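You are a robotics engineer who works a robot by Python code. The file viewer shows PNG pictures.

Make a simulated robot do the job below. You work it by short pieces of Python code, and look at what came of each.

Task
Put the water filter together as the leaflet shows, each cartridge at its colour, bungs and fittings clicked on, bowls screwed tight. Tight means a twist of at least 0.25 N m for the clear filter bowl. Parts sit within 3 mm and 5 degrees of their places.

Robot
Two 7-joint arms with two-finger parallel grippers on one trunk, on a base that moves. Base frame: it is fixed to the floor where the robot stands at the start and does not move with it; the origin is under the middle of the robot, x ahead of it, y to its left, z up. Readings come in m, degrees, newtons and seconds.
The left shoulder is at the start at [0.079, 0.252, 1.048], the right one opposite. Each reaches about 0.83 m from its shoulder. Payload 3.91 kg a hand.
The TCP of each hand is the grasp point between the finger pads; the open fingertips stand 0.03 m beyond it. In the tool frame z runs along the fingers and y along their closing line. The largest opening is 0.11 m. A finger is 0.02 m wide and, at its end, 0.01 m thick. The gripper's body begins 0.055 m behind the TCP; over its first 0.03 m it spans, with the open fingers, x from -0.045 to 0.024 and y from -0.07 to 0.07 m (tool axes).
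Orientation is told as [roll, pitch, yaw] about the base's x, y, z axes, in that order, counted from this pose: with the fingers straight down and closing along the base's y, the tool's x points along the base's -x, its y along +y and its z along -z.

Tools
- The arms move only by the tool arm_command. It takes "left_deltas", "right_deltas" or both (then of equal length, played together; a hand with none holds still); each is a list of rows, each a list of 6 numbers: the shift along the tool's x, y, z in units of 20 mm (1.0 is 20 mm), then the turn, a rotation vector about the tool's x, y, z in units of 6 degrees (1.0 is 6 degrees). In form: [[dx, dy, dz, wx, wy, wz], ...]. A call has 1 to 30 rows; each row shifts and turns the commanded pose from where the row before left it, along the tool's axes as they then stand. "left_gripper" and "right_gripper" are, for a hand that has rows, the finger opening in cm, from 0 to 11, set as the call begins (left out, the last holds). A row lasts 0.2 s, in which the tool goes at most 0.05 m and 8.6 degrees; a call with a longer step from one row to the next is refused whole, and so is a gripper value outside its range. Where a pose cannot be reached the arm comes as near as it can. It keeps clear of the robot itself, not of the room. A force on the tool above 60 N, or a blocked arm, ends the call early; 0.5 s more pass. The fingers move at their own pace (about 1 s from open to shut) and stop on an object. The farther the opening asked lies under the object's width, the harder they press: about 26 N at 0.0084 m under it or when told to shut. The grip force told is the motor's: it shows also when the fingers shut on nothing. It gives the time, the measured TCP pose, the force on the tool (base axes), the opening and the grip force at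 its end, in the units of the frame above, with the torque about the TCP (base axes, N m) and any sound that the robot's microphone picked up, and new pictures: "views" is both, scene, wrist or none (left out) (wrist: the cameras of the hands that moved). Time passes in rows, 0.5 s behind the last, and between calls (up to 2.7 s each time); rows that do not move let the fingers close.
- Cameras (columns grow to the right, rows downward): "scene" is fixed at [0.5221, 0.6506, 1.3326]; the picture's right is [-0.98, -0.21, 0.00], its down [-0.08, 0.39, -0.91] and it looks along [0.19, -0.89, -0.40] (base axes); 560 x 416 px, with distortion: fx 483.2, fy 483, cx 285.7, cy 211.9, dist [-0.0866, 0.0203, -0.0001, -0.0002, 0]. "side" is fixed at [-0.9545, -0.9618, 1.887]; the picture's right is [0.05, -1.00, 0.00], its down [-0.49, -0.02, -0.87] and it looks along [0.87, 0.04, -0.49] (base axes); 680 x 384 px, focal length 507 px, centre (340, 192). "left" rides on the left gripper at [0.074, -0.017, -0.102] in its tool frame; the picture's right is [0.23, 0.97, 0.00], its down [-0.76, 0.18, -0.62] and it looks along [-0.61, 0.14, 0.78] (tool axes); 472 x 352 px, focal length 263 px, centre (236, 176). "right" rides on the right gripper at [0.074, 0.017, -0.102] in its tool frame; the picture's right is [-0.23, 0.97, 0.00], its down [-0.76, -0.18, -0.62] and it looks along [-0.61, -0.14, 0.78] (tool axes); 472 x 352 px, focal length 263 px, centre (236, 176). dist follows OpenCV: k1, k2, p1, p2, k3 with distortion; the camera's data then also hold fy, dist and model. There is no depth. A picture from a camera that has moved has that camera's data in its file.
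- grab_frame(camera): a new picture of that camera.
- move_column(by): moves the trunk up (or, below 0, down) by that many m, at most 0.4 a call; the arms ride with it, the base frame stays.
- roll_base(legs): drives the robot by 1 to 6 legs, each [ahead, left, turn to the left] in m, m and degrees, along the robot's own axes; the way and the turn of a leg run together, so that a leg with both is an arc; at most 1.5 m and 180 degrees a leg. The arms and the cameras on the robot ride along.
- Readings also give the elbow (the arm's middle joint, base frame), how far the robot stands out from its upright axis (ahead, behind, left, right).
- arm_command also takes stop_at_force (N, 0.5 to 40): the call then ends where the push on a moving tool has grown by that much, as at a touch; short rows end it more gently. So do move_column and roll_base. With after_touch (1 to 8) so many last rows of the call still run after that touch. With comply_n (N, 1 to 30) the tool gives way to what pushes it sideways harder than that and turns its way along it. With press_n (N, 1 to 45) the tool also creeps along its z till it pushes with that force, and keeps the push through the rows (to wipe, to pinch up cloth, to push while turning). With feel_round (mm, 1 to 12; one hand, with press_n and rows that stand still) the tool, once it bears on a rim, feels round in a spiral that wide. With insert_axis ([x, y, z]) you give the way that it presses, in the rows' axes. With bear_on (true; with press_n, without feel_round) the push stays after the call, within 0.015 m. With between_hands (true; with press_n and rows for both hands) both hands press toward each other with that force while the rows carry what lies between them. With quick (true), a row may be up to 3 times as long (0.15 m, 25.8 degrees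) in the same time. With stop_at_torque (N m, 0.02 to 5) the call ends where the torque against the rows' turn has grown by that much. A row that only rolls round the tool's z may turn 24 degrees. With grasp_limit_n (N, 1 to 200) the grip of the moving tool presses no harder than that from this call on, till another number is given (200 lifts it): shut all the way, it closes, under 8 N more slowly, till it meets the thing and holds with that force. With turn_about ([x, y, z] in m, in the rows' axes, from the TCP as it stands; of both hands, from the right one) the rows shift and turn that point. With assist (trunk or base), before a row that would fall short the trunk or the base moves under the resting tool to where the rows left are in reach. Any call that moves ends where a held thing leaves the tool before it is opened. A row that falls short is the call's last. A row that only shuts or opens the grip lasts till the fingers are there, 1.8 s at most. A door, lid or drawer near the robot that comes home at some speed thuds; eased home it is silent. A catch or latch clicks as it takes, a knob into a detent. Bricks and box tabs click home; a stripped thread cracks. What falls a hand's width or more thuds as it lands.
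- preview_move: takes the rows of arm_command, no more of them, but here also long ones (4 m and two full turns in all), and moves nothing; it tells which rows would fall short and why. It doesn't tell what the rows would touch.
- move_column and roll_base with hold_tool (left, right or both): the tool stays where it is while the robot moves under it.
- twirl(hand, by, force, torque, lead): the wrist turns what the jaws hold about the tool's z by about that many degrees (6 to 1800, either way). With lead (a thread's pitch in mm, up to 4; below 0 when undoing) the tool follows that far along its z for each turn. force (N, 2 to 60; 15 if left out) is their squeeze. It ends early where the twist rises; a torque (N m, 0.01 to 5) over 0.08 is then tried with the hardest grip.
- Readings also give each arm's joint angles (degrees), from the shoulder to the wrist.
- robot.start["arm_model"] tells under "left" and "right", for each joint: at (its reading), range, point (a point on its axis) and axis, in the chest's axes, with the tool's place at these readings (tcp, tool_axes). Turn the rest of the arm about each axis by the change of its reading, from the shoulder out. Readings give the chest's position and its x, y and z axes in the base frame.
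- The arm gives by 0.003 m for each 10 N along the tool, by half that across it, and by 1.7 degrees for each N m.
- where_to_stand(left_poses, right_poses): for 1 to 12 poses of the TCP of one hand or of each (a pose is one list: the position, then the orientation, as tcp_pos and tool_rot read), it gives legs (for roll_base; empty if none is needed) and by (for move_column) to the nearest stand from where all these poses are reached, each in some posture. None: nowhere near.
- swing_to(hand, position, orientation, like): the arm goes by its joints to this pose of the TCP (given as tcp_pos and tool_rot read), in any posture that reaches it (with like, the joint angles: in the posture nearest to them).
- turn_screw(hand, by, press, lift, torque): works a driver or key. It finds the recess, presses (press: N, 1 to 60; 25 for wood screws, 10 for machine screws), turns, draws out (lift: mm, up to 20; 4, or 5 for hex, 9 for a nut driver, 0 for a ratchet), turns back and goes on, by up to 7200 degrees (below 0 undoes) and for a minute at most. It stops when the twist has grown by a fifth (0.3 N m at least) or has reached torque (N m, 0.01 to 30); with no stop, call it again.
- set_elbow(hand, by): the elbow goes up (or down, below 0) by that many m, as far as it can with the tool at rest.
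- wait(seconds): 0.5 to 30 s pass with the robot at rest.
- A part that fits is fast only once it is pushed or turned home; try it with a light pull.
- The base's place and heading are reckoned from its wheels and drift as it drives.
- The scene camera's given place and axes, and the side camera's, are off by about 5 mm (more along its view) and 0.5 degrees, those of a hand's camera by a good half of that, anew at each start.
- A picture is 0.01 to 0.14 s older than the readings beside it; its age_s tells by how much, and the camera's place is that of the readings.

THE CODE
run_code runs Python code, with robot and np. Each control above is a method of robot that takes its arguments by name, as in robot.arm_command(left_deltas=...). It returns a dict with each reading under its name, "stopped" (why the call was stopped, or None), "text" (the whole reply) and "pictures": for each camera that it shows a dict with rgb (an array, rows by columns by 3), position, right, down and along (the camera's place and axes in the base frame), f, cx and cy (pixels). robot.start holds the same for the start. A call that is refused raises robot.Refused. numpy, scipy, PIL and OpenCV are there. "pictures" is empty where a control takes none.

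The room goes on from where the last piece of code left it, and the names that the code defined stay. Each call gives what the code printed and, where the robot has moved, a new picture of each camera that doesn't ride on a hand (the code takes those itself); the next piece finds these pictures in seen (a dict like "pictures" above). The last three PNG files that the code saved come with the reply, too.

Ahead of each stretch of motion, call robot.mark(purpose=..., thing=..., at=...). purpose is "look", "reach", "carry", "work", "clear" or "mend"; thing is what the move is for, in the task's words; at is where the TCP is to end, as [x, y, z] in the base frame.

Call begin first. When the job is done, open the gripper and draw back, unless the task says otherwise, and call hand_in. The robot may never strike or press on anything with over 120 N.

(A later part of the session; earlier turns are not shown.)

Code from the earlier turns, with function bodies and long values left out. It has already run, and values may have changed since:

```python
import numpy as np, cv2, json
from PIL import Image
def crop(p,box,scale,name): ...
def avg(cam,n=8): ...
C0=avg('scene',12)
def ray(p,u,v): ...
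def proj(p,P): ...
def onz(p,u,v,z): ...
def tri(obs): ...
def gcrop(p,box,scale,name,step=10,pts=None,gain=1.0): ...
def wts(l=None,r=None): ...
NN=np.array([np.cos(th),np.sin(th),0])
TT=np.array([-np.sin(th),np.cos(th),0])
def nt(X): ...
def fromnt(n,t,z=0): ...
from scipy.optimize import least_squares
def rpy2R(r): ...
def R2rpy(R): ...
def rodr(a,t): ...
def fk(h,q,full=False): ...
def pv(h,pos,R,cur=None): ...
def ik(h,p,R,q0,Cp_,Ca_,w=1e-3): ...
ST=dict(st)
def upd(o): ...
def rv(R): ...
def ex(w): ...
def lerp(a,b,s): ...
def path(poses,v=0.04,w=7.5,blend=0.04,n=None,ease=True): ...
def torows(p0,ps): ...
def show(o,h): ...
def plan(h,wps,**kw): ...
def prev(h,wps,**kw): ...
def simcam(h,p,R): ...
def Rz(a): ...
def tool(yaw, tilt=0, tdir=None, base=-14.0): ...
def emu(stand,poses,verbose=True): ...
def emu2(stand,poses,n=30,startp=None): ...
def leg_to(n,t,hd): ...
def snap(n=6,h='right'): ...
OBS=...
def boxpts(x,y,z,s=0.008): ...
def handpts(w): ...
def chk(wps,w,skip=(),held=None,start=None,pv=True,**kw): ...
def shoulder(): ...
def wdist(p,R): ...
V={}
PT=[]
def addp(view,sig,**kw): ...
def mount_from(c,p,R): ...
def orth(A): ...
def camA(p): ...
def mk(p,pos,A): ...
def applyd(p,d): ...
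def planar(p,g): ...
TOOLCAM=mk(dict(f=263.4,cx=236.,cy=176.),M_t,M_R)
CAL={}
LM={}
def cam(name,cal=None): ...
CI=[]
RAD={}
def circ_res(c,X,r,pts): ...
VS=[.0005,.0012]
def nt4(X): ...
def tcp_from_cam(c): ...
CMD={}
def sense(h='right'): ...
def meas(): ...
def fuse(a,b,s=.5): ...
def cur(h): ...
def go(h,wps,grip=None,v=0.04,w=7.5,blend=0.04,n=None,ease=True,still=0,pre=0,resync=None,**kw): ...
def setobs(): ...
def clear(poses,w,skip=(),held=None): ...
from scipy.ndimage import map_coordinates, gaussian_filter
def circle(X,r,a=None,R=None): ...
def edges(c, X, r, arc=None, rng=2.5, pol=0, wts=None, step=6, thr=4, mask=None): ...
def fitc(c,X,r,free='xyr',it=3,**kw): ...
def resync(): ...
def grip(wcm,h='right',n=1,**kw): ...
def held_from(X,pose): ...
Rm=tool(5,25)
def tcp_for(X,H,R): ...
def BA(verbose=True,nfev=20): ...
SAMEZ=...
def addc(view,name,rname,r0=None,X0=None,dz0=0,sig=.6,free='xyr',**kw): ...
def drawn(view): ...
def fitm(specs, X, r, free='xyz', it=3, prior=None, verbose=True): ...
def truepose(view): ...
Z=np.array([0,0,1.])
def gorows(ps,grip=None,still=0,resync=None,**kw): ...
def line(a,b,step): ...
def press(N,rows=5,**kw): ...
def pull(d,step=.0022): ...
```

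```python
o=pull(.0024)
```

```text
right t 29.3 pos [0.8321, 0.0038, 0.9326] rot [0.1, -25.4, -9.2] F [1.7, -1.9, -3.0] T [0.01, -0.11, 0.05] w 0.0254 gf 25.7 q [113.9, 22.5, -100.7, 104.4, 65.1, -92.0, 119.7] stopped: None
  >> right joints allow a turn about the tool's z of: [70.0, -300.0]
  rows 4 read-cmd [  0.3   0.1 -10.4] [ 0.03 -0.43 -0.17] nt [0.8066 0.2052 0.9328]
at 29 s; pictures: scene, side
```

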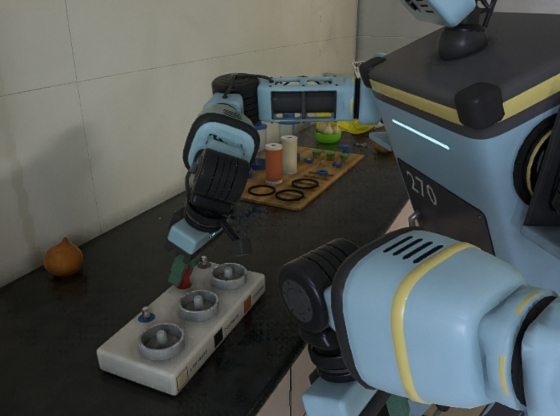

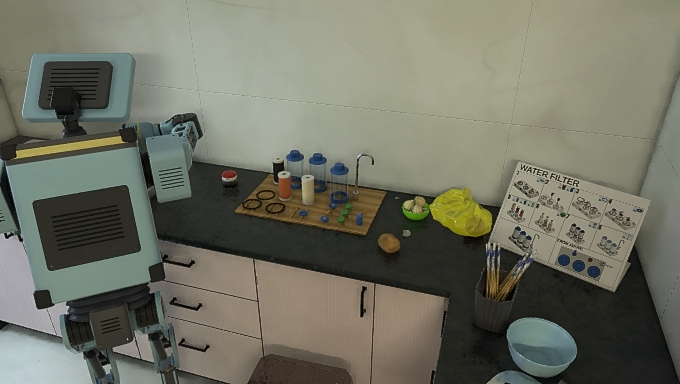

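```python
OBS['redm']=(0.8127,0.2044,.013,.928)
# outlet: silhouette lines in view a2
c=cam('a2')
def line_fit(c,a,b,rng=2.5,n=14,wts=None,pol=0):
    a=np.array(a,float);b=np.array(b,float);t=(b-a)/np.linalg.norm(b-a);nn=np.array([t[1],-t[0]]);im=c['rgb'].astype(float);s=np.arange(-rng-1,rng+1.01,.25);out=[]
    for f in np.linspace(0,1,n):
        q=a+(b-a)*f; prof=0
        for k in(-.7,0,.7):
            pp=q+k*t+s[:,None]*nn; prof=prof+np.stack([map_coordinates(im[:,:,ch],[pp[:,1],pp[:,0]],order=1,mode='nearest') for ch in range(3)],1)/3
        g=gaussian_filter(prof,(2.4,0),order=(1,0),mode='nearest')*4
        m=np.linalg.norm(g,axis=1) if wts is None else np.abs(g@np.array(wts)) if pol==0 else pol*(g@np.array(wts))
        m[:4]=m[-4:]=-1e9;i=int(np.argmax(m))
        if i<=4 or i>=len(s)-5: continue
        out.append(q+nn*(s[i]+.25*(m[i-1]-m[i+1])/(2*(m[i-1]-2*m[i]+m[i+1]))))
    return np.array(out)
def hdir(c,pts,z=.89):
    W=np.array([onz(c,u,v,z) for u,v in pts]); d=np.linalg.svd(W-W.mean(0))[2][0]; d*=np.sign(d@(W[-1]-W[0])); return np.degrees(np.arctan2(d@TT,d@NN)),W
e1=line_fit(c,(158,53.5),(182,66)); e2=line_fit(c,(155,70.5),(177,82))
print(hdir(c,e1)[0],hdir(c,e2)[0])
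tip=tri([(c,182.5,75),(cam('a1'),136.7,147)]); print(nt4(tip[0]-LM['elbow']),tip[1])
d=LM['sp1']-LM['sp3']; MANG=np.degrees(np.arctan2(-(d@NN),d@TT)); print('manifold angle',MANG)
d=LM['bluespot']-LM['redspot']; print(np.degrees(np.arctan2(-(d@NN),d@TT)))
for yaw,tilt in[(0,15),(0,22),(-10,20),(0,28)]:
    Re=tool(yaw,tilt); Ge=LM['elbow']-Z*.011; Te=Ge-Re[:,2]*.018
    print(yaw,tilt,round(wdist(Te,Re),3),clear([(Te,Re),(Te-Re[:,2]*.06,Re)],.046,('elbow',)))
```

```text
0.6197132405626942 0.07495213002892656
[ 0.0279  0.0038 -0.0039] [7.377437476856741e-06, 7.377437476862057e-06]
manifold angle 4.076415716271126
4.078932808055041
0 15 0.615 [(('finger', 'board'), 0.013), (('finger', 'bungA'), 0.0174), (('finger', 'bungB'), 0.0197), (('finger', 'bungC'), 0.0575), (('body', 'bungA'), 0.0656)]
0 22 0.606 [(('finger', 'board'), 0.0123), (('finger', 'bungA'), 0.0157), (('finger', 'bungB'), 0.0192), (('finger', 'bungC'), 0.0566), (('body', 'bungA'), 0.0612)]
-10 20 0.598 [(('finger', 'board'), 0.0125), (('finger', 'bungA'), 0.0166), (('finger', 'bungB'), 0.0201), (('finger', 'bungC'), 0.0533), (('body', 'bungA'), 0.0614)]
0 28 0.6 [(('finger', 'board'), 0.0119), (('finger', 'bungA'), 0.0141), (('finger', 'bungB'), 0.019), (('finger', 'bungC'), 0.056), (('body', 'potato'), 0.0563)]
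at 29 s; pictures: none, as the robot has not moved
```

```python
Re=tool(0,15); Ge=LM['elbow']-Z*.012; Te=Ge-Re[:,2]*.018; pre=Te-Re[:,2]*.05
p0=fuse(meas(),sense())[0]+Z*.0014; CMD['right']=(p0,Rm)
wps=[(p0-Rm[:,2]*.07,Rm),(fromnt(0.93,-0.2,1.03),tool(0,15)),(fromnt(0.865,-0.62,1.01),tool(-5,15)),(pre,Re)]
chk(wps,.046,blend=.12,v=.045)
```

```text
clear [(('finger', 'redm'), 0.0087), (('finger', 's3'), 0.0235), (('finger', 's2'), 0.0237), (('finger', 'elbow'), 0.0267), (('finger', 'orange'), 0.0354)]
25 rows: every row is in reach
at 29 s; pictures: scene, side
```

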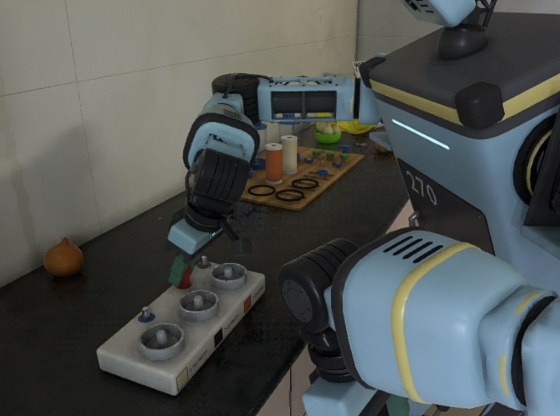

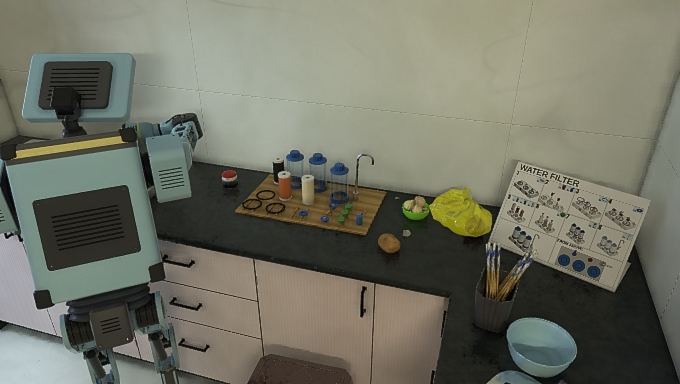

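```python
fl=lambda X:[round(float(x),4) for x in X]
robot.mark(purpose='clear',thing='red cap fitting',at=fl(wps[0][0]))
grip(4.4)
robot.mark(purpose='reach',thing='blue elbow fitting',at=fl(Te))
o=go('right',wps,blend=.12,v=.045)
V['e1']=snap(); c=cam('e1')
gcrop(V['e1'],(0,0,472,270),3,'a.png',step=20,pts=np.vstack([proj(c,circle(LM[k],r)) for k,r in(('elbow',.0114),('bungA',.0146),('bungB',.0146),('bungC',.0146))]))
```

```text
right t 30.3 pos [0.8321, 0.0039, 0.9328] rot [0.1, -25.4, -9.1] F [-0.6, -0.6, 0.0] T [-0.02, 0.02, 0.03] w 0.0441 gf 0.0 q [113.9, 22.5, -100.7, 104.4, 65.0, -92.0, 119.6] stopped: None
  >> right joints allow a turn about the tool's z of: [70.0, -300.0]
right t 35.8 pos [0.6449, -0.9411, 0.9507] rot [0.0, -15.1, -14.1] F [0.3, -0.1, 0.4] T [-0.01, 0.01, -0.01] w 0.0441 gf 0.1 q [128.6, 131.1, -86.3, 50.4, 83.4, -83.5, -41.1] stopped: None
  >> right joints allow a turn about the tool's z of: [210.0, -130.0]
  rows 25 read-cmd [-1.  -1.5  1.9] [-0.02 -0.1  -0.1 ] cam-cmd [-0.8  0.2  2.1] [-0.15 -0.05  0.  ] nt [ 0.8535 -0.7563  0.9508]
at 36 s; pictures: scene, side, a.png
```

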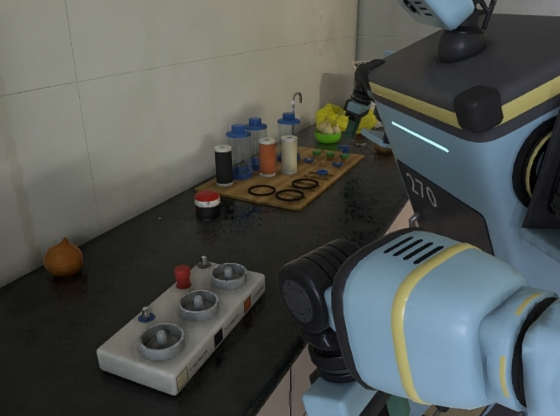

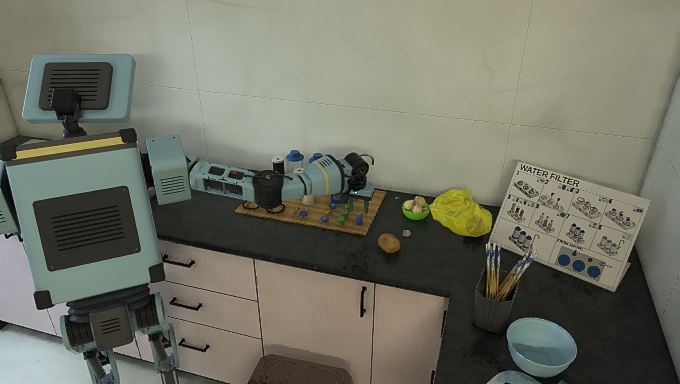

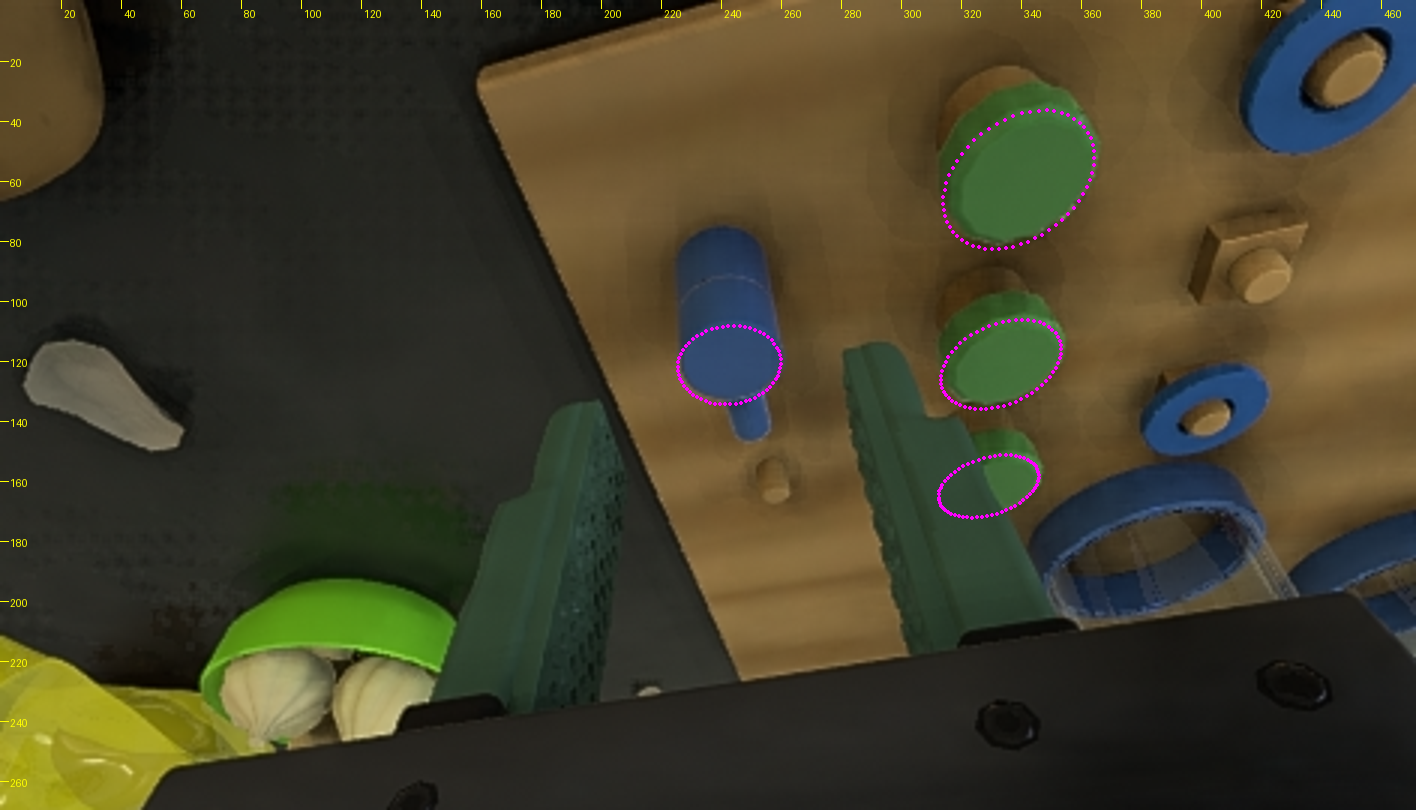

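```python
V['C_e1']=avg('scene',10); V['S_e1']=avg('side',10)
a=np.hstack([C0['rgb'][95:215,190:370],V['C_e1']['rgb'][95:215,190:370]])
Image.fromarray(np.clip(a*1.4,0,255).astype(np.uint8)).resize((1440,480),Image.BICUBIC).save('a.png')
gcrop(V['C_e1'],(210,105,310,200),11,'b.png',gain=1.5)
gcrop(V['S_e1'],(228,140,395,242),7,'c.png')
print(ST['right_elbow'],nt4(np.array(ST['right_elbow'])),o['text'])
```

```text
[0.4434, -0.6593, 1.1164] [ 0.5897 -0.5324  1.1164] time_s: 35.8
left_tcp_pos: [0.4926, 0.2997, 0.9193]
left_tool_rot: [-0.2, 20.0, -23.1]
left_contact_force: [0.3, 0.4, 0.1]
left_torque: [0.0, -0.01, 0.03]
left_grip_width: 0.11
left_grip_force: 0.1
left_joint angles: [122.0, 60.1, -112.0, 128.0, -90.1, 94.7, -162.4]
left_elbow: [0.3118, 0.4476, 1.1762]
right_tcp_pos: [0.6449, -0.9411, 0.9507]
right_tool_rot: [0.0, -15.1, -14.1]
right_contact_force: [0.3, -0.1, 0.4]
right_torque: [-0.01, 0.01, -0.01]
right_grip_width: 0.0441
right_grip_force: 0.1
right_joint angles: [128.6, 131.1, -86.3, 50.4, 83.4, -83.5, -41.1]
right_elbow: [0.4434, -0.6593, 1.1164]
right joints allow a turn about the tool's z of: [210.0, -130.0]
trunk travel left (down, up): [-0.427, 0.088]
robot x, y, heading: [0.3266, -0.1346, 26.7]
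stands out: [0.441, 0.28, 0.597, 0.911]
chest position: [0.362, -0.1161, 1.1701]
chest axes: [[0.8141, 0.4113, -0.41], [-0.451, 0.8925, 0.0], [0.3659, 0.185, 0.9121]]
at 36 s; pictures: a.png, b.png, c.png
```

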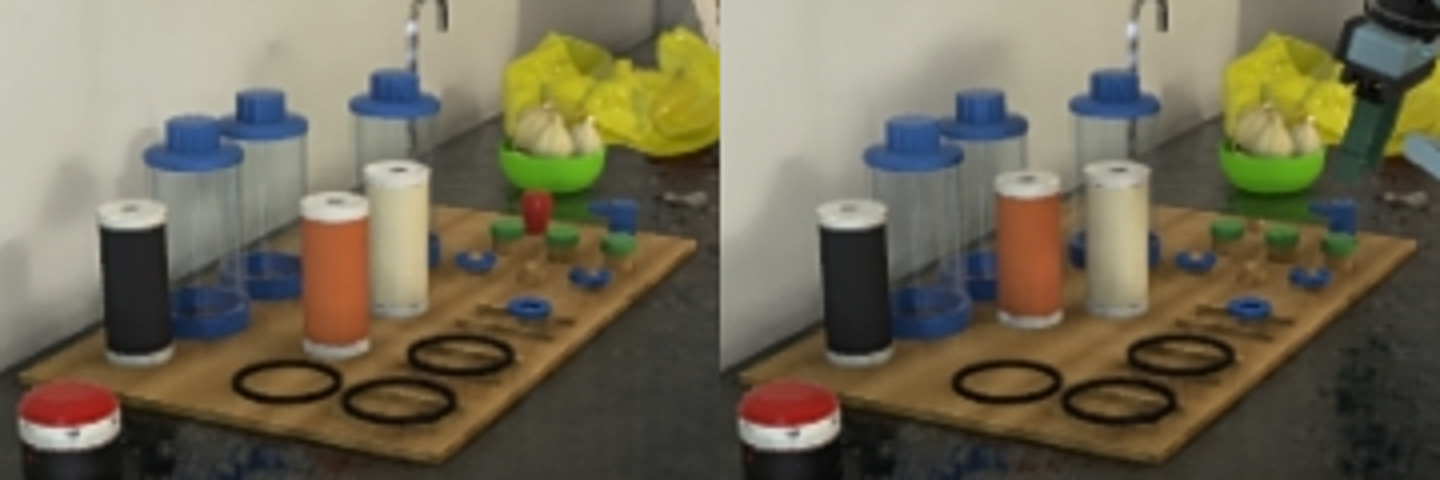

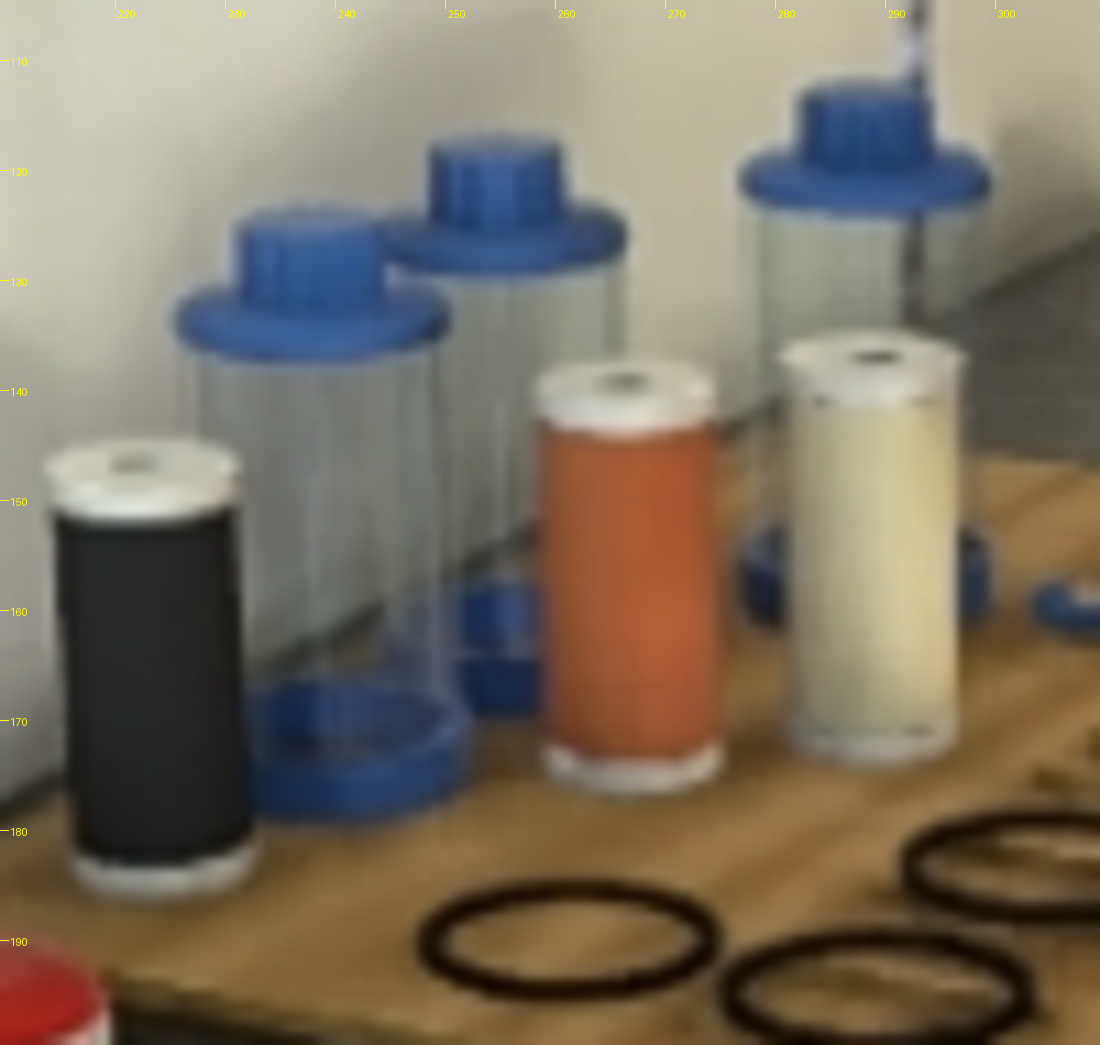

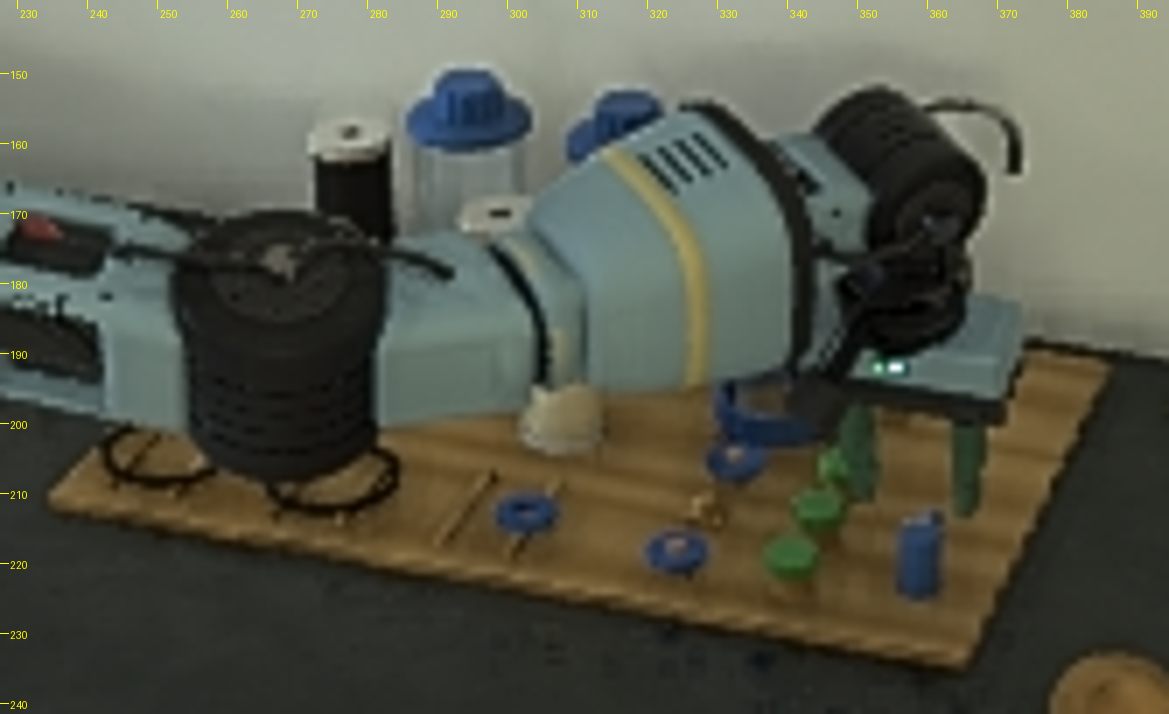

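```python
X,e=tri([(cam('C_e1'),266.3,139.2),(cam('S_e1'),298.7,170)]); print(nt4(X),e)
LM['orange_old']=LM['orange']; PT[:]=[(v,'orange_old' if k=='orange' else k,u,vv,s) for v,k,u,vv,s in PT]
addp('C_e1',.6,orange=(266.3,139.2)); addp('S_e1',.6,orange=(298.7,170)); LM['orange']=X; SAMEZ[4]=('black','orange','cream','orange_old')
addc('e1','elbow','elbow',free='xy'); addc('e1','bungA','bung',free='xy'); addc('e1','bungB','bung',free='xy')
addc('e1','washC','wash',arc=(90,270),free='xy'); addc('e1','washB','wash',arc=(90,270),free='xy')
addc('e1','elbow','elbowfoot|delb',.0112,dz0=-.037,arc=(-80,80),free='zr'); addc('a1','elbow','elbowfoot|delb',.0112,arc=(-80,80),free='z')
sd=BA(False); setobs()
print(nt4(LM['elbow']),RAD['delb'],RAD['elbowfoot'],(CAL['R']*1000).round(1),(CAL['ve1']*1000).round(1))
pe=truepose('e1'); print(nt4(pe[0]),R2rpy(pe[1]),nt4(CMD['right'][0]))
```

```text
[ 1.0151 -0.4612  0.9674] [0.0001100595716382914, 0.00011005957163791844]
e1 elbow elbow [ 0.8708 -0.7547  0.8952] r 0.01139 rms 0.26 52 / 57
e1 bungA bung [ 0.8511 -0.691   0.8817] r 0.01459 rms 0.34 52 / 59
e1 bungB bung [ 0.9003 -0.6905  0.8817] r 0.01459 rms 0.27 55 / 59
e1 washC wash [ 0.9504 -0.6256  0.8703] r 0.01673 rms 0.23 30 / 31
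e1 washB wash [ 0.8509 -0.6265  0.8703] r 0.01673 rms 0.17 16 / 17
e1 elbow elbowfoot|delb [ 0.872  -0.7556  0.859 ] r 0.0115 rms 0.33 26 / 27
a1 elbow elbowfoot|delb [ 0.872  -0.7556  0.8604] r 0.0112 rms 0.18 27 / 27
[ 0.8718 -0.7555  0.8949] -0.03498258116612779 0.011115278065476235 [-3.8 -2.8 -0.3 -1.7  3.  -4.1] [-0.4  0.5  0.2 -0.9 -0.4  1.1]
[ 0.854  -0.756   0.9513] [ -0.11736555 -15.1412462  -14.03133588] [ 0.8544 -0.7556  0.9488]
at 36 s; pictures: none, as the robot has not moved
```

```python
CMD['right']=(pe[0],Re)
Ge=LM['elbow']-Z*.012; Te=Ge-Re[:,2]*.018
o=go('right',[(Te,Re)],v=.02)
V['e2']=snap()
o=grip(0)
V['e3']=snap(); c=cam('e2')
a=np.hstack([V[k]['rgb'][70:220,170:320] for k in('e2','e3')]); Image.fromarray(np.clip(a*1.4,0,255).astype(np.uint8)).resize((1500,750),Image.BICUBIC).save('a.png')
addc('e2','elbow','elbow',free='xy'); addc('e2','elbow','elbowfoot|delb',arc=(-80,80),free='xy'); addc('e2','bungA','bung',free='xy',arc=(-60,200))
```

```text
right t 37.0 pos [0.6581, -0.9418, 0.898] rot [-0.1, -15.1, -14.1] F [0.3, -0.1, 0.4] T [0.02, -0.01, 0.01] w 0.0441 gf 0.0 q [135.5, 129.2, -94.0, 45.7, 81.8, -78.4, -43.1] stopped: None
  >> right joints allow a turn about the tool's z of: [220.0, -120.0]
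  rows 4 read-cmd [-0.7  0.9 -2.3] [-0.12 -0.07 -0.13] cam-cmd [-2.2  0.5 -2.2] [-0.16 -0.09 -0.16] nt [ 0.8657 -0.7548  0.898 ]
right t 37.8 pos [0.6583, -0.9419, 0.8979] rot [-0.1, -15.0, -14.1] F [-0.5, -0.4, 0.1] T [-0.03, -0.03, -0.01] w 0.0222 gf 26.3 q [135.5, 129.1, -94.0, 45.6, 81.8, -78.4, -43.1] stopped: None
  >> right joints allow a turn about the tool's z of: [220.0, -120.0]
e2 elbow elbow [ 0.8678 -0.756   0.8949] r 0.01142 rms 0.35 38 / 54
e2 elbow elbowfoot|delb [ 0.8679 -0.7561  0.8599] r 0.01112 rms 0.13 27 / 27
e2 bungA bung [ 0.8511 -0.6897  0.8818] r 0.01459 rms 0.38 18 / 23
at 38 s; pictures: scene, side, a.png
```

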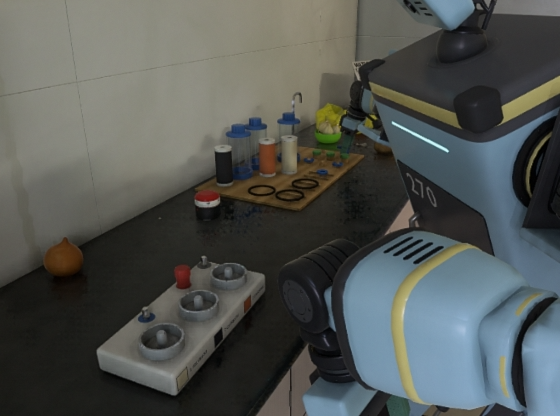

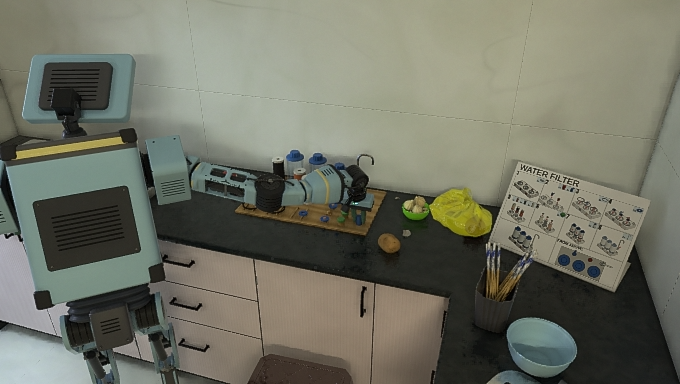

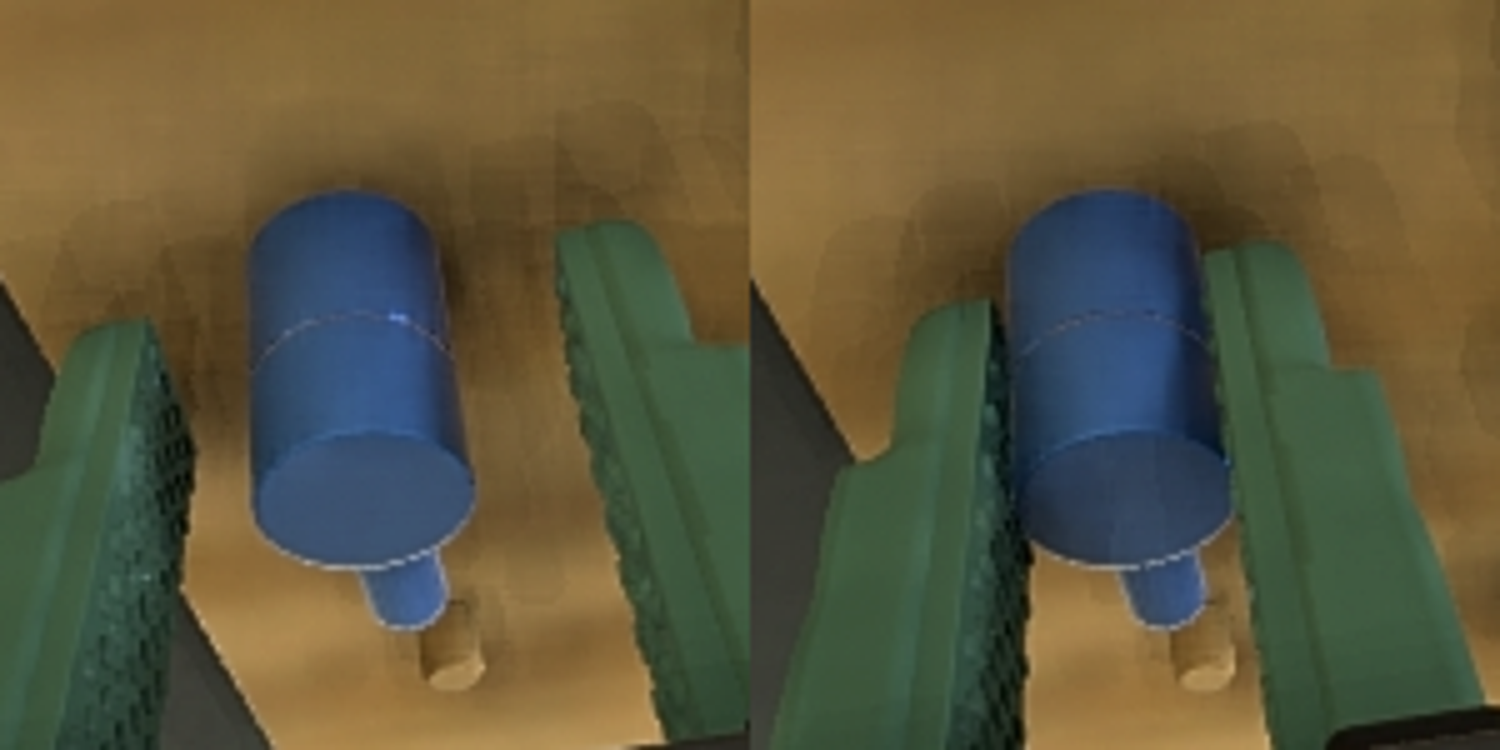

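```python
VS[:]=[.0011,.002]
def fitview(view,prior=None,verbose=True):
    # pose of one hand view from known landmarks; prior = tool pose believed (else the picture's own data)
    ci=[q for q in CI if q[0]==view]; pt=[q for q in PT if q[0]==view]
    def f(d):
        cal=dict(CAL); cal['v'+view]=d; c=cam(view,cal); r=[d/np.array([VS[0]]*3+[VS[1]]*3)]
        for v,k,rr,pts,s in ci:
            a=rr.split('|'); r.append(circ_res(c,LM[k]+Z*(RAD[a[1]] if len(a)>1 else 0),RAD[a[0]],pts)/(s*.6))
        for v,k,u,vv,s in pt: r.append((proj(c,LM[k])[0]-[u,vv])/s)
        if prior is not None:
            tc=applyd(TOOLCAM,CAL['R']); R=camA(c)@camA(tc).T; r.append((c['position']-R@tc['position']-prior[0])/prior[1])
        return np.concatenate(r)
    o=least_squares(f,np.zeros(6),x_scale=.001,loss='soft_l1',f_scale=2); CAL['v'+view]=o.x
    p=truepose(view)
    if verbose: print(view,'true tcp',nt4(p[0]),R2rpy(p[1]).round(2),'d',(o.x*1000).round(1),'rms',np.sqrt(np.mean(o.fun[6:]**2)).round(2))
    return p
pg=fitview('e2',prior=(Te,.0008)); print(nt4(Te))
Hb=held_from(LM['elbow']+Z*RAD['delb'],pg); print(Hb); Hb[1]=0
CMD['right']=(pg[0],Re)
Rm=tool(MANG-0.35,15)
above=tcp_for(LM['bluespot']+Z*.040,Hb,Rm); print(nt4(above))
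hp=Hb+boxpts((-.03,.012),(-.012,.012),(-.01,.004))
for zz in(1.07,1.055,1.04):
    wps=[(pg[0]+Z*.05,Re),(fromnt(0.85,-0.58,zz-.01),tool(-5,15)),(fromnt(0.92,-0.2,zz),tool(0,12)),(fromnt(0.81,0.25,1.01),tool(4,15)),(above,Rm)]
    print(clear(path([cur('right')]+wps,v=.012,blend=.12)[5:],0.023,('elbow',),hp))
    t=prev('right',wps,blend=0.12,v=0.046)
    if 'every' in t: break
```

```text
e2 true tcp [ 0.8701 -0.7546  0.8967] [ -1.16 -15.1  -11.85] d [ -0.9   1.7   5.   -1.8  18.3 -34.6] rms 1.48
[ 0.8671 -0.7555  0.9003]
[ 0.00801778 -0.00017579  0.03591133]
[0.8038 0.3074 0.9689]
[(('held', 'bungA'), 0.032), (('held', 's1'), 0.0325), (('held', 's2'), 0.0341), (('held', 'redm'), 0.036), (('finger', 's1'), 0.0399)]
27 rows: every row is in reach
at 38 s; pictures: scene, side
```

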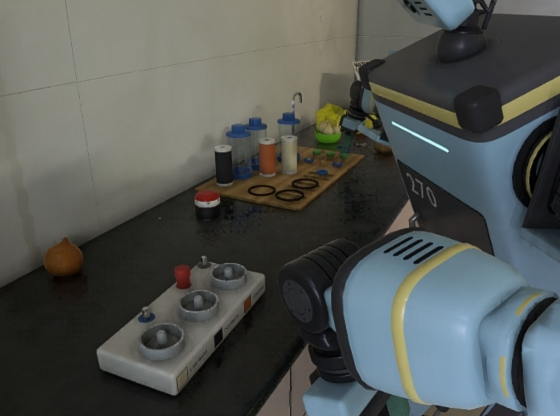

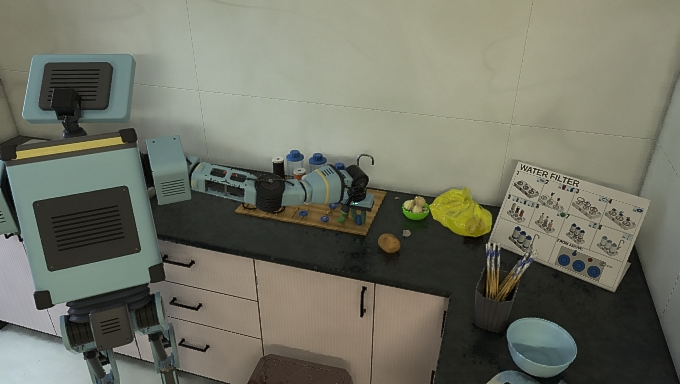

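```python
CI[:]=[q for q in CI if not(q[0]=='e2' and q[1]=='bungA')]
pg=fitview('e2',prior=(Te,.0008)); print(nt4(Te))
Hb=held_from(LM['elbow']+Z*RAD['delb'],pg); print(Hb); Hb[1]=0
CMD['right']=(pg[0],Re)
above=tcp_for(LM['bluespot']+Z*.038,Hb,Rm); zz=1.07
wps=[(pg[0]+Z*.05,Re),(fromnt(0.85,-0.58,zz-.01),tool(-5,15)),(fromnt(0.92,-0.2,zz),tool(0,12)),(fromnt(0.81,0.25,1.01),tool(4,15)),(above,Rm)]
t=prev('right',wps,blend=0.12,v=0.046)
if 'every' in t:
    robot.mark(purpose='carry',thing='blue elbow fitting',at=fl(tcp_for(LM['bluespot'],Hb,Rm)))
    o=go('right',wps,blend=0.12,v=0.046)
    del OBS['elbow']
    V['m4']=snap(); V['C_m4']=avg('scene',10)
    gcrop(V['m4'],(0,0,472,270),3,'a.png',step=20,pts=proj(cam('m4'),[LM[k] for k in('redspot','greyspot','bluespot','sp1','sp2','sp3')]))
    gcrop(V['C_m4'],(100,240,200,340),10,'b.png',gain=1.5)
```

```text
e2 true tcp [ 0.8681 -0.7543  0.8988] [ -0.11 -15.25 -14.12] d [ 1.2  2.   2.  -2.1  0.9  0.5] rms 0.53
[ 0.8671 -0.7555  0.9003]
[ 0.00668925 -0.00105635  0.03844632]
27 rows: every row is in reach
right t 43.7 pos [0.8499, 0.1041, 0.9663] rot [0.1, -15.1, -10.3] F [-0.5, -1.0, -0.1] T [0.03, 0.03, -0.03] w 0.0222 gf 26.8 q [110.0, 7.6, -87.2, 75.3, 70.9, -94.9, 103.9] stopped: None
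  >> right joints allow a turn about the tool's z of: [70.0, -270.0]
  rows 27 read-cmd [-2.4 -0.7 -2.7] [ 0.08 -0.12 -0.  ] cam-cmd [-0.8  0.2 -3.3] [ 0.15 -0.16  0.  ] nt [0.8003 0.3071 0.966 ]
at 44 s; pictures: scene, side, a.png, b.png
```

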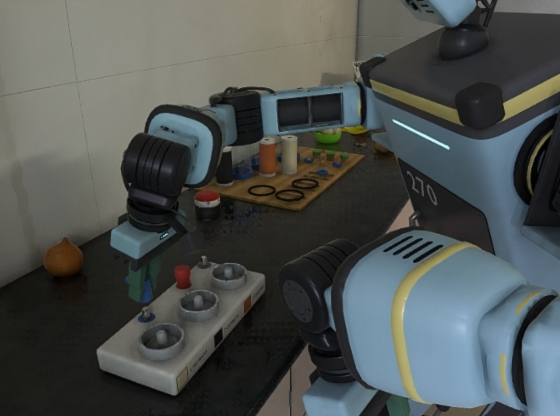

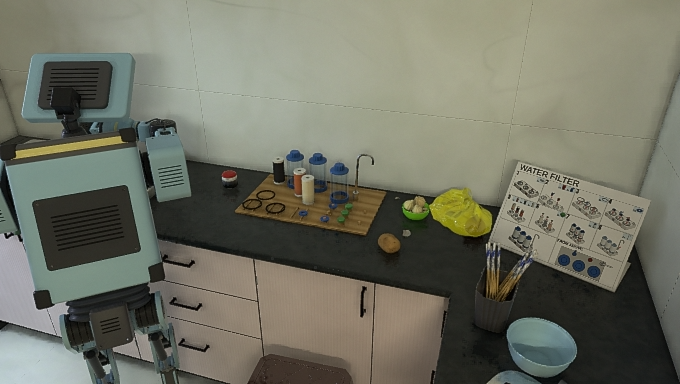

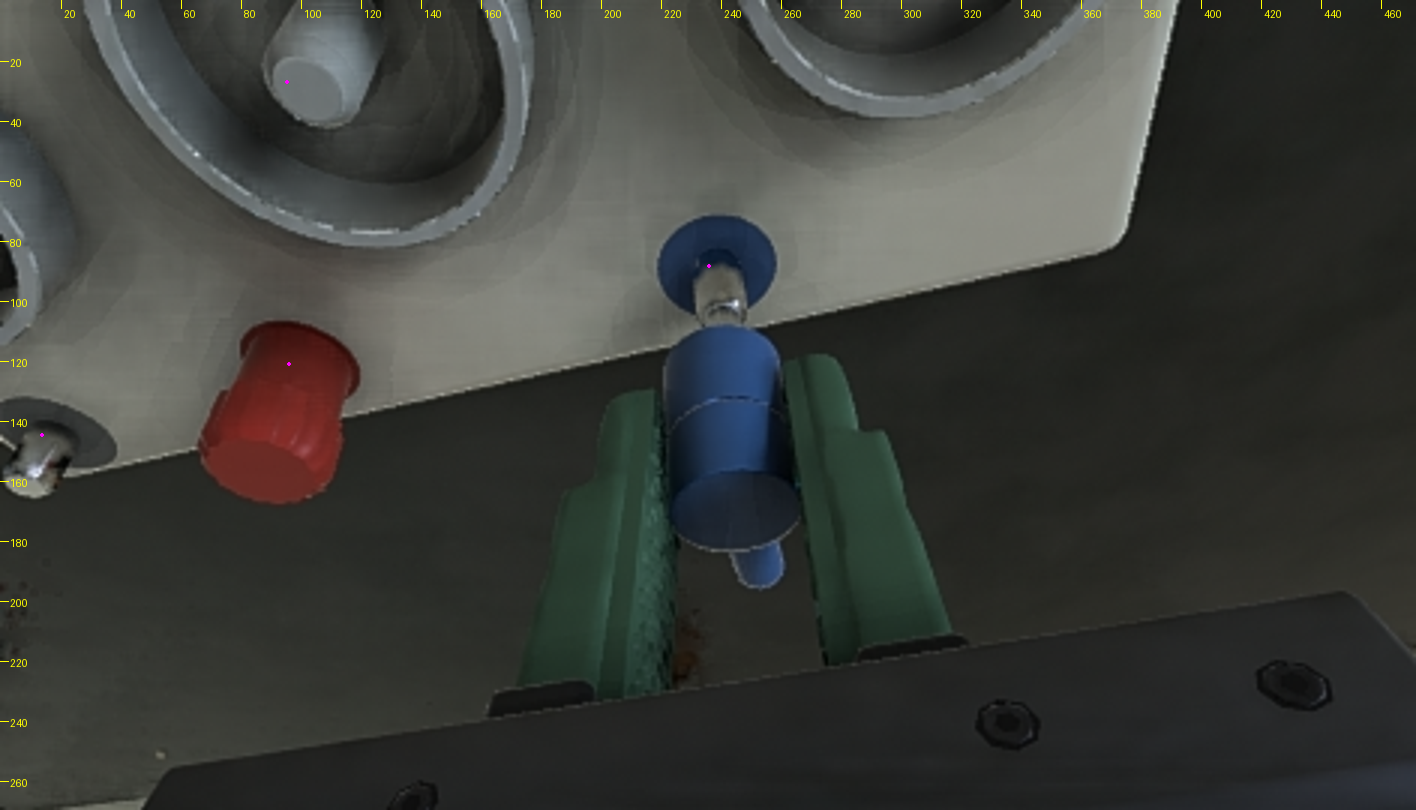

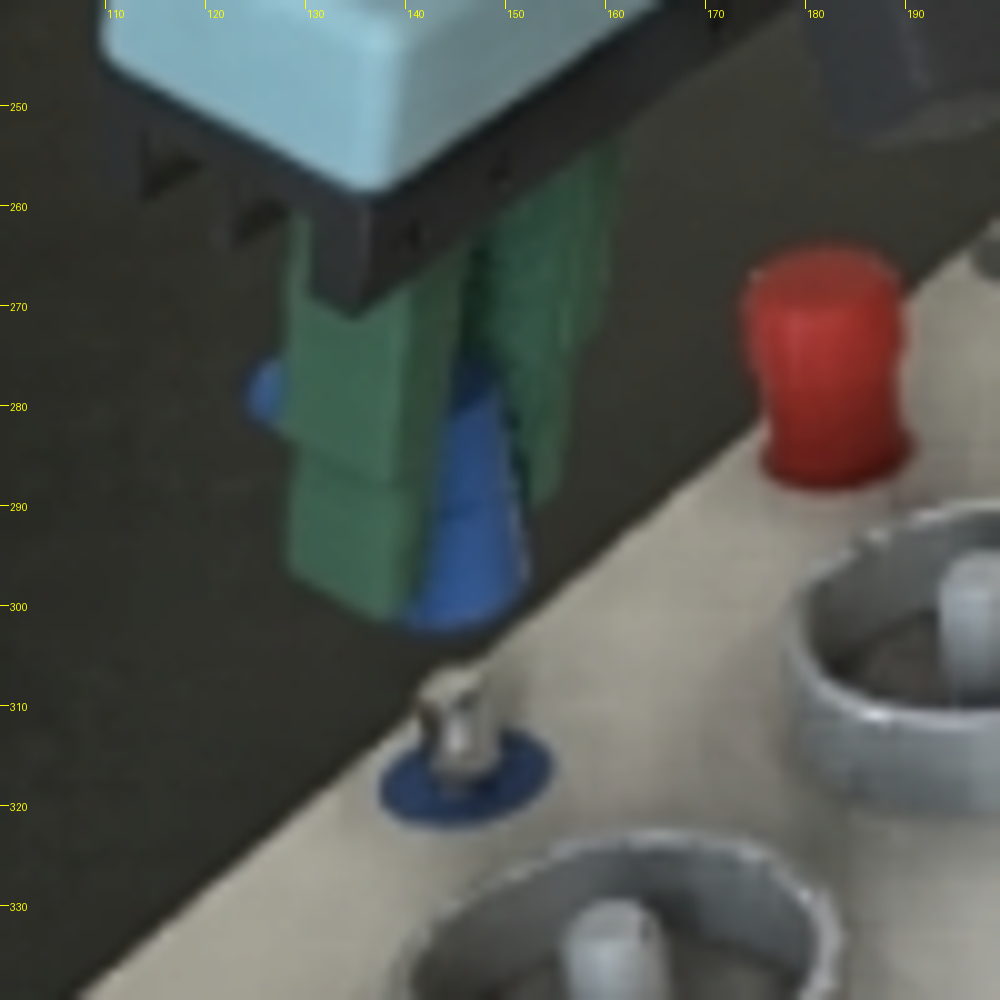

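```python
def fitview(view,prior=None,verbose=True):
    ci=[q for q in CI if q[0]==view]; pt=[q for q in PT if q[0]==view]
    def f(d):
        cal=dict(CAL); cal['v'+view]=d; c=cam(view,cal); r=[d/np.array([VS[0]]*3+[VS[1]]*3)]
        for v,k,rr,pts,s in ci:
            a=rr.split('|'); e=circ_res(c,LM[k]+Z*(RAD[a[1]] if len(a)>1 else 0),RAD[a[0]],pts)/(s*.6); r.append(np.sign(e)*np.sqrt(2*(np.sqrt(1+e*e)-1)))
        for v,k,u,vv,s in pt: r.append((proj(c,LM[k])[0]-[u,vv])/s)
        if prior is not None:
            tc=applyd(TOOLCAM,CAL['R']); R=camA(c)@camA(tc).T; r.append((c['position']-R@tc['position']-prior[0])/prior[1])
        return np.concatenate(r)
    o=least_squares(f,np.zeros(6),x_scale=.001); CAL['v'+view]=o.x
    p=truepose(view)
    if verbose: print(view,'true tcp',nt4(p[0]),R2rpy(p[1]).round(2),'d',(o.x*1000).round(1),'rms',np.sqrt(np.mean(o.fun[6:]**2)).round(2))
    return p
c=cam('m4')
addc('m4','bluespot','spot',X0=onz(c,238.5,88,LM['bluespot'][2]),arc=(-135,135),free='xy')
addp('m4',1,sp2=(102,30)); fitview('m4'); PT[:]=[q for q in PT if q[0]!='m4']
addc('m4','sp2','coli|dcol',pol=1,rng=3,free='xy'); addc('m4','sp1','coli|dcol',pol=1,rng=3,free='xy')
addc('m4','greyspot','spot',arc=(-135,100),free='xy'); addc('m4','redspot','spot',arc=(-80,80),free='xy')
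addc('m4','sp2','sptop',.0053,rng=2.5,arc=(-100,100))
pm=fitview('m4')
gcrop(V['m4'],(0,0,400,200),3.6,'a.png',pts=drawn('m4'))
X0=pm[0]+pm[1]@Hb; print('foot by grasp',nt4(X0))
blue_w=(-.7,0,.7)
X,r,E=fitm([(cam('m4'),dict(arc=[(-80,-25),(25,80)])),(cam('C_m4'),dict(arc=(-40,85),pol=-1,wts=blue_w,step=10,rng=2))],X0,RAD['elbowfoot'])
print('offset to stub',nt4(X-LM['bluespot']))
Xt,r,E=fitm([(cam('m4'),dict(arc=[(-60,60),(120,160),(200,240)]))],X-Z*RAD['delb'],RAD['elbow'],free='xy')
print('top offset',nt4(Xt-LM['bluespot']))
a=np.hstack([V[k]['rgb'][150:210,215:275] for k in('e2','e3','m4')]); Image.fromarray(np.clip(a*1.4,0,255).astype(np.uint8)).resize((1440,480),Image.BICUBIC).save('b.png')
```

```text
m4 bluespot spot [0.8066 0.3092 0.8922] r 0.01325 rms 0.14 46 / 46
m4 true tcp [0.7993 0.306  0.9665] [  0.15 -15.12 -10.35] d [-1.6 -0.1 -1.7  0.1 -0.9 -0.1] rms 0.2
m4 sp2 coli|dcol [0.7456 0.2523 0.9084] r 0.0282 rms 0.3 33 / 35
m4 sp1 coli|dcol [0.7389 0.3488 0.9084] r 0.0282 rms 0.14 17 / 20
m4 greyspot spot [0.8215 0.1321 0.8922] r 0.01325 rms 0.11 27 / 31
m4 redspot spot [0.8125 0.2048 0.8922] r 0.01325 rms 0.08 27 / 27
m4 sp2 sptop [0.7457 0.2518 0.9157] r 0.00491 rms 0.18 26 / 34
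m4 true tcp [0.7987 0.306  0.9672] [  0.16 -15.17 -10.25] d [-1.9 -0.  -2.6 -0.6  0.8 -1. ] rms 0.43
foot by grasp [0.8023 0.3063 0.9284]
  fit [0.8037 0.3065 0.9268] r 0.01112 [(20, 0.22), (13, 0.09)]
offset to stub [-0.0017 -0.0011  0.0346]
  fit [0.8048 0.306  0.9617] r 0.01142 [(35, 0.43)]
top offset [-0.0006 -0.0015  0.0696]
at 44 s; pictures: a.png, b.png
```

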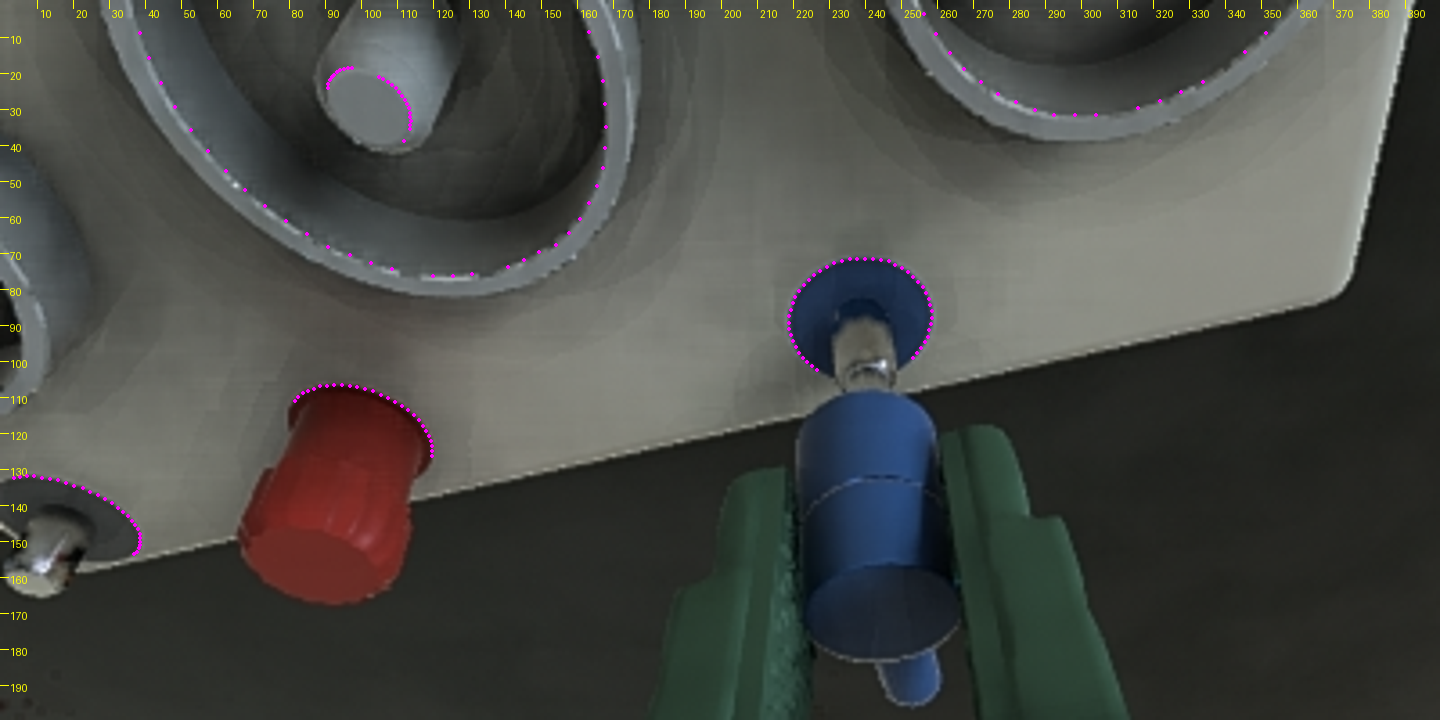

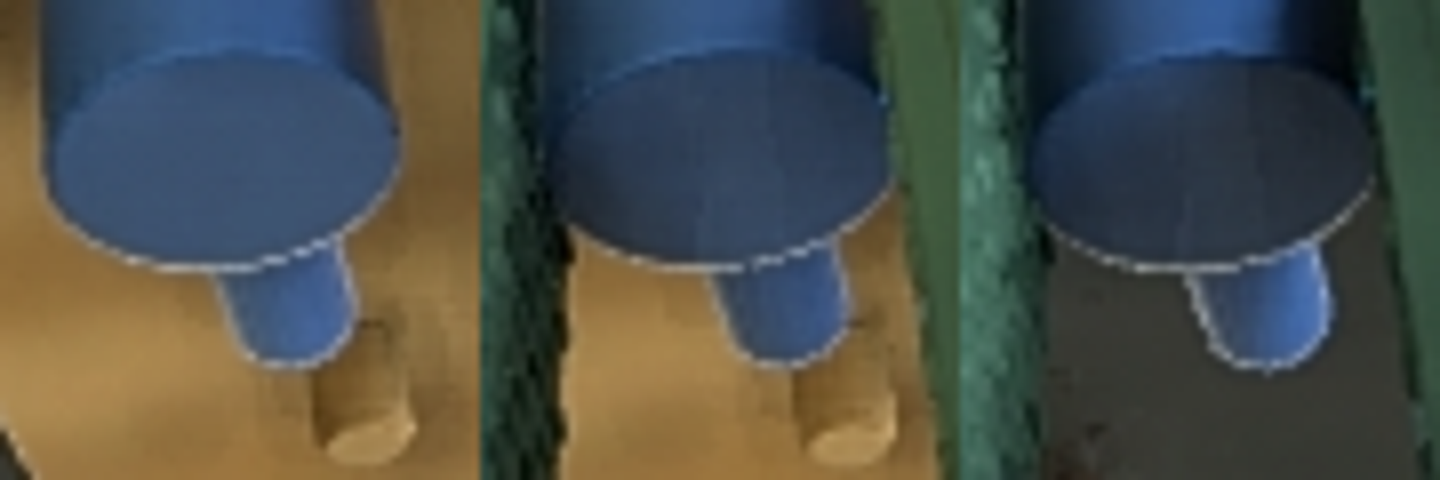

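```python
CMD['right']=(pm[0],Rm)
off=fromnt(-.0019,-.0012,.0346); seat=pm[0]-off
a=(seat+Z*.021,Rm); ps=line(cur('right'),a,.005)+line(a,(seat,Rm),.003)
robot.mark(purpose='work',thing='blue elbow fitting onto its stub',at=fl(seat))
o=gorows(ps,stop_at_force=7)
V['m5']=snap(); gcrop(V['m5'],(160,70,330,220),5,'a.png',gain=1.4)
if not o['stopped']:
    o=press(18,rows=4)
    V['m6']=snap(); gcrop(V['m6'],(160,70,330,220),5,'b.png',gain=1.4)
```

```text
right t 46.0 pos [0.8517, 0.1057, 0.9338] rot [0.1, -15.0, -10.3] F [-2.3, 1.0, -0.1] T [-0.01, 0.06, -0.03] w 0.0222 gf 25.8 q [106.9, 7.2, -88.3, 73.9, 68.5, -92.4, 103.6] stopped: None
  >> right joints allow a turn about the tool's z of: [70.0, -270.0]
  rows 10 read-cmd [0.7 1.6 1.9] [ 0.12 -0.07 -0.02] nt [0.8013 0.3087 0.9345]
right t 47.0 pos [0.8516, 0.1064, 0.9309] rot [0.1, -15.4, -10.3] F [-1.8, -0.2, 17.3] T [-0.18, 0.08, 0.01] w 0.0222 gf 26.5 q [106.5, 7.0, -88.3, 73.5, 68.0, -92.2, 103.5] stopped: None
  >> right joints allow a turn about the tool's z of: [70.0, -270.0]
  >> heard: snap
  rows 4 read-cmd [ 0.5  2.1 -1.7] [ 0.09 -0.33  0.07] nt [0.8011 0.3093 0.9309]
at 47 s; pictures: scene, side, a.png, b.png
```

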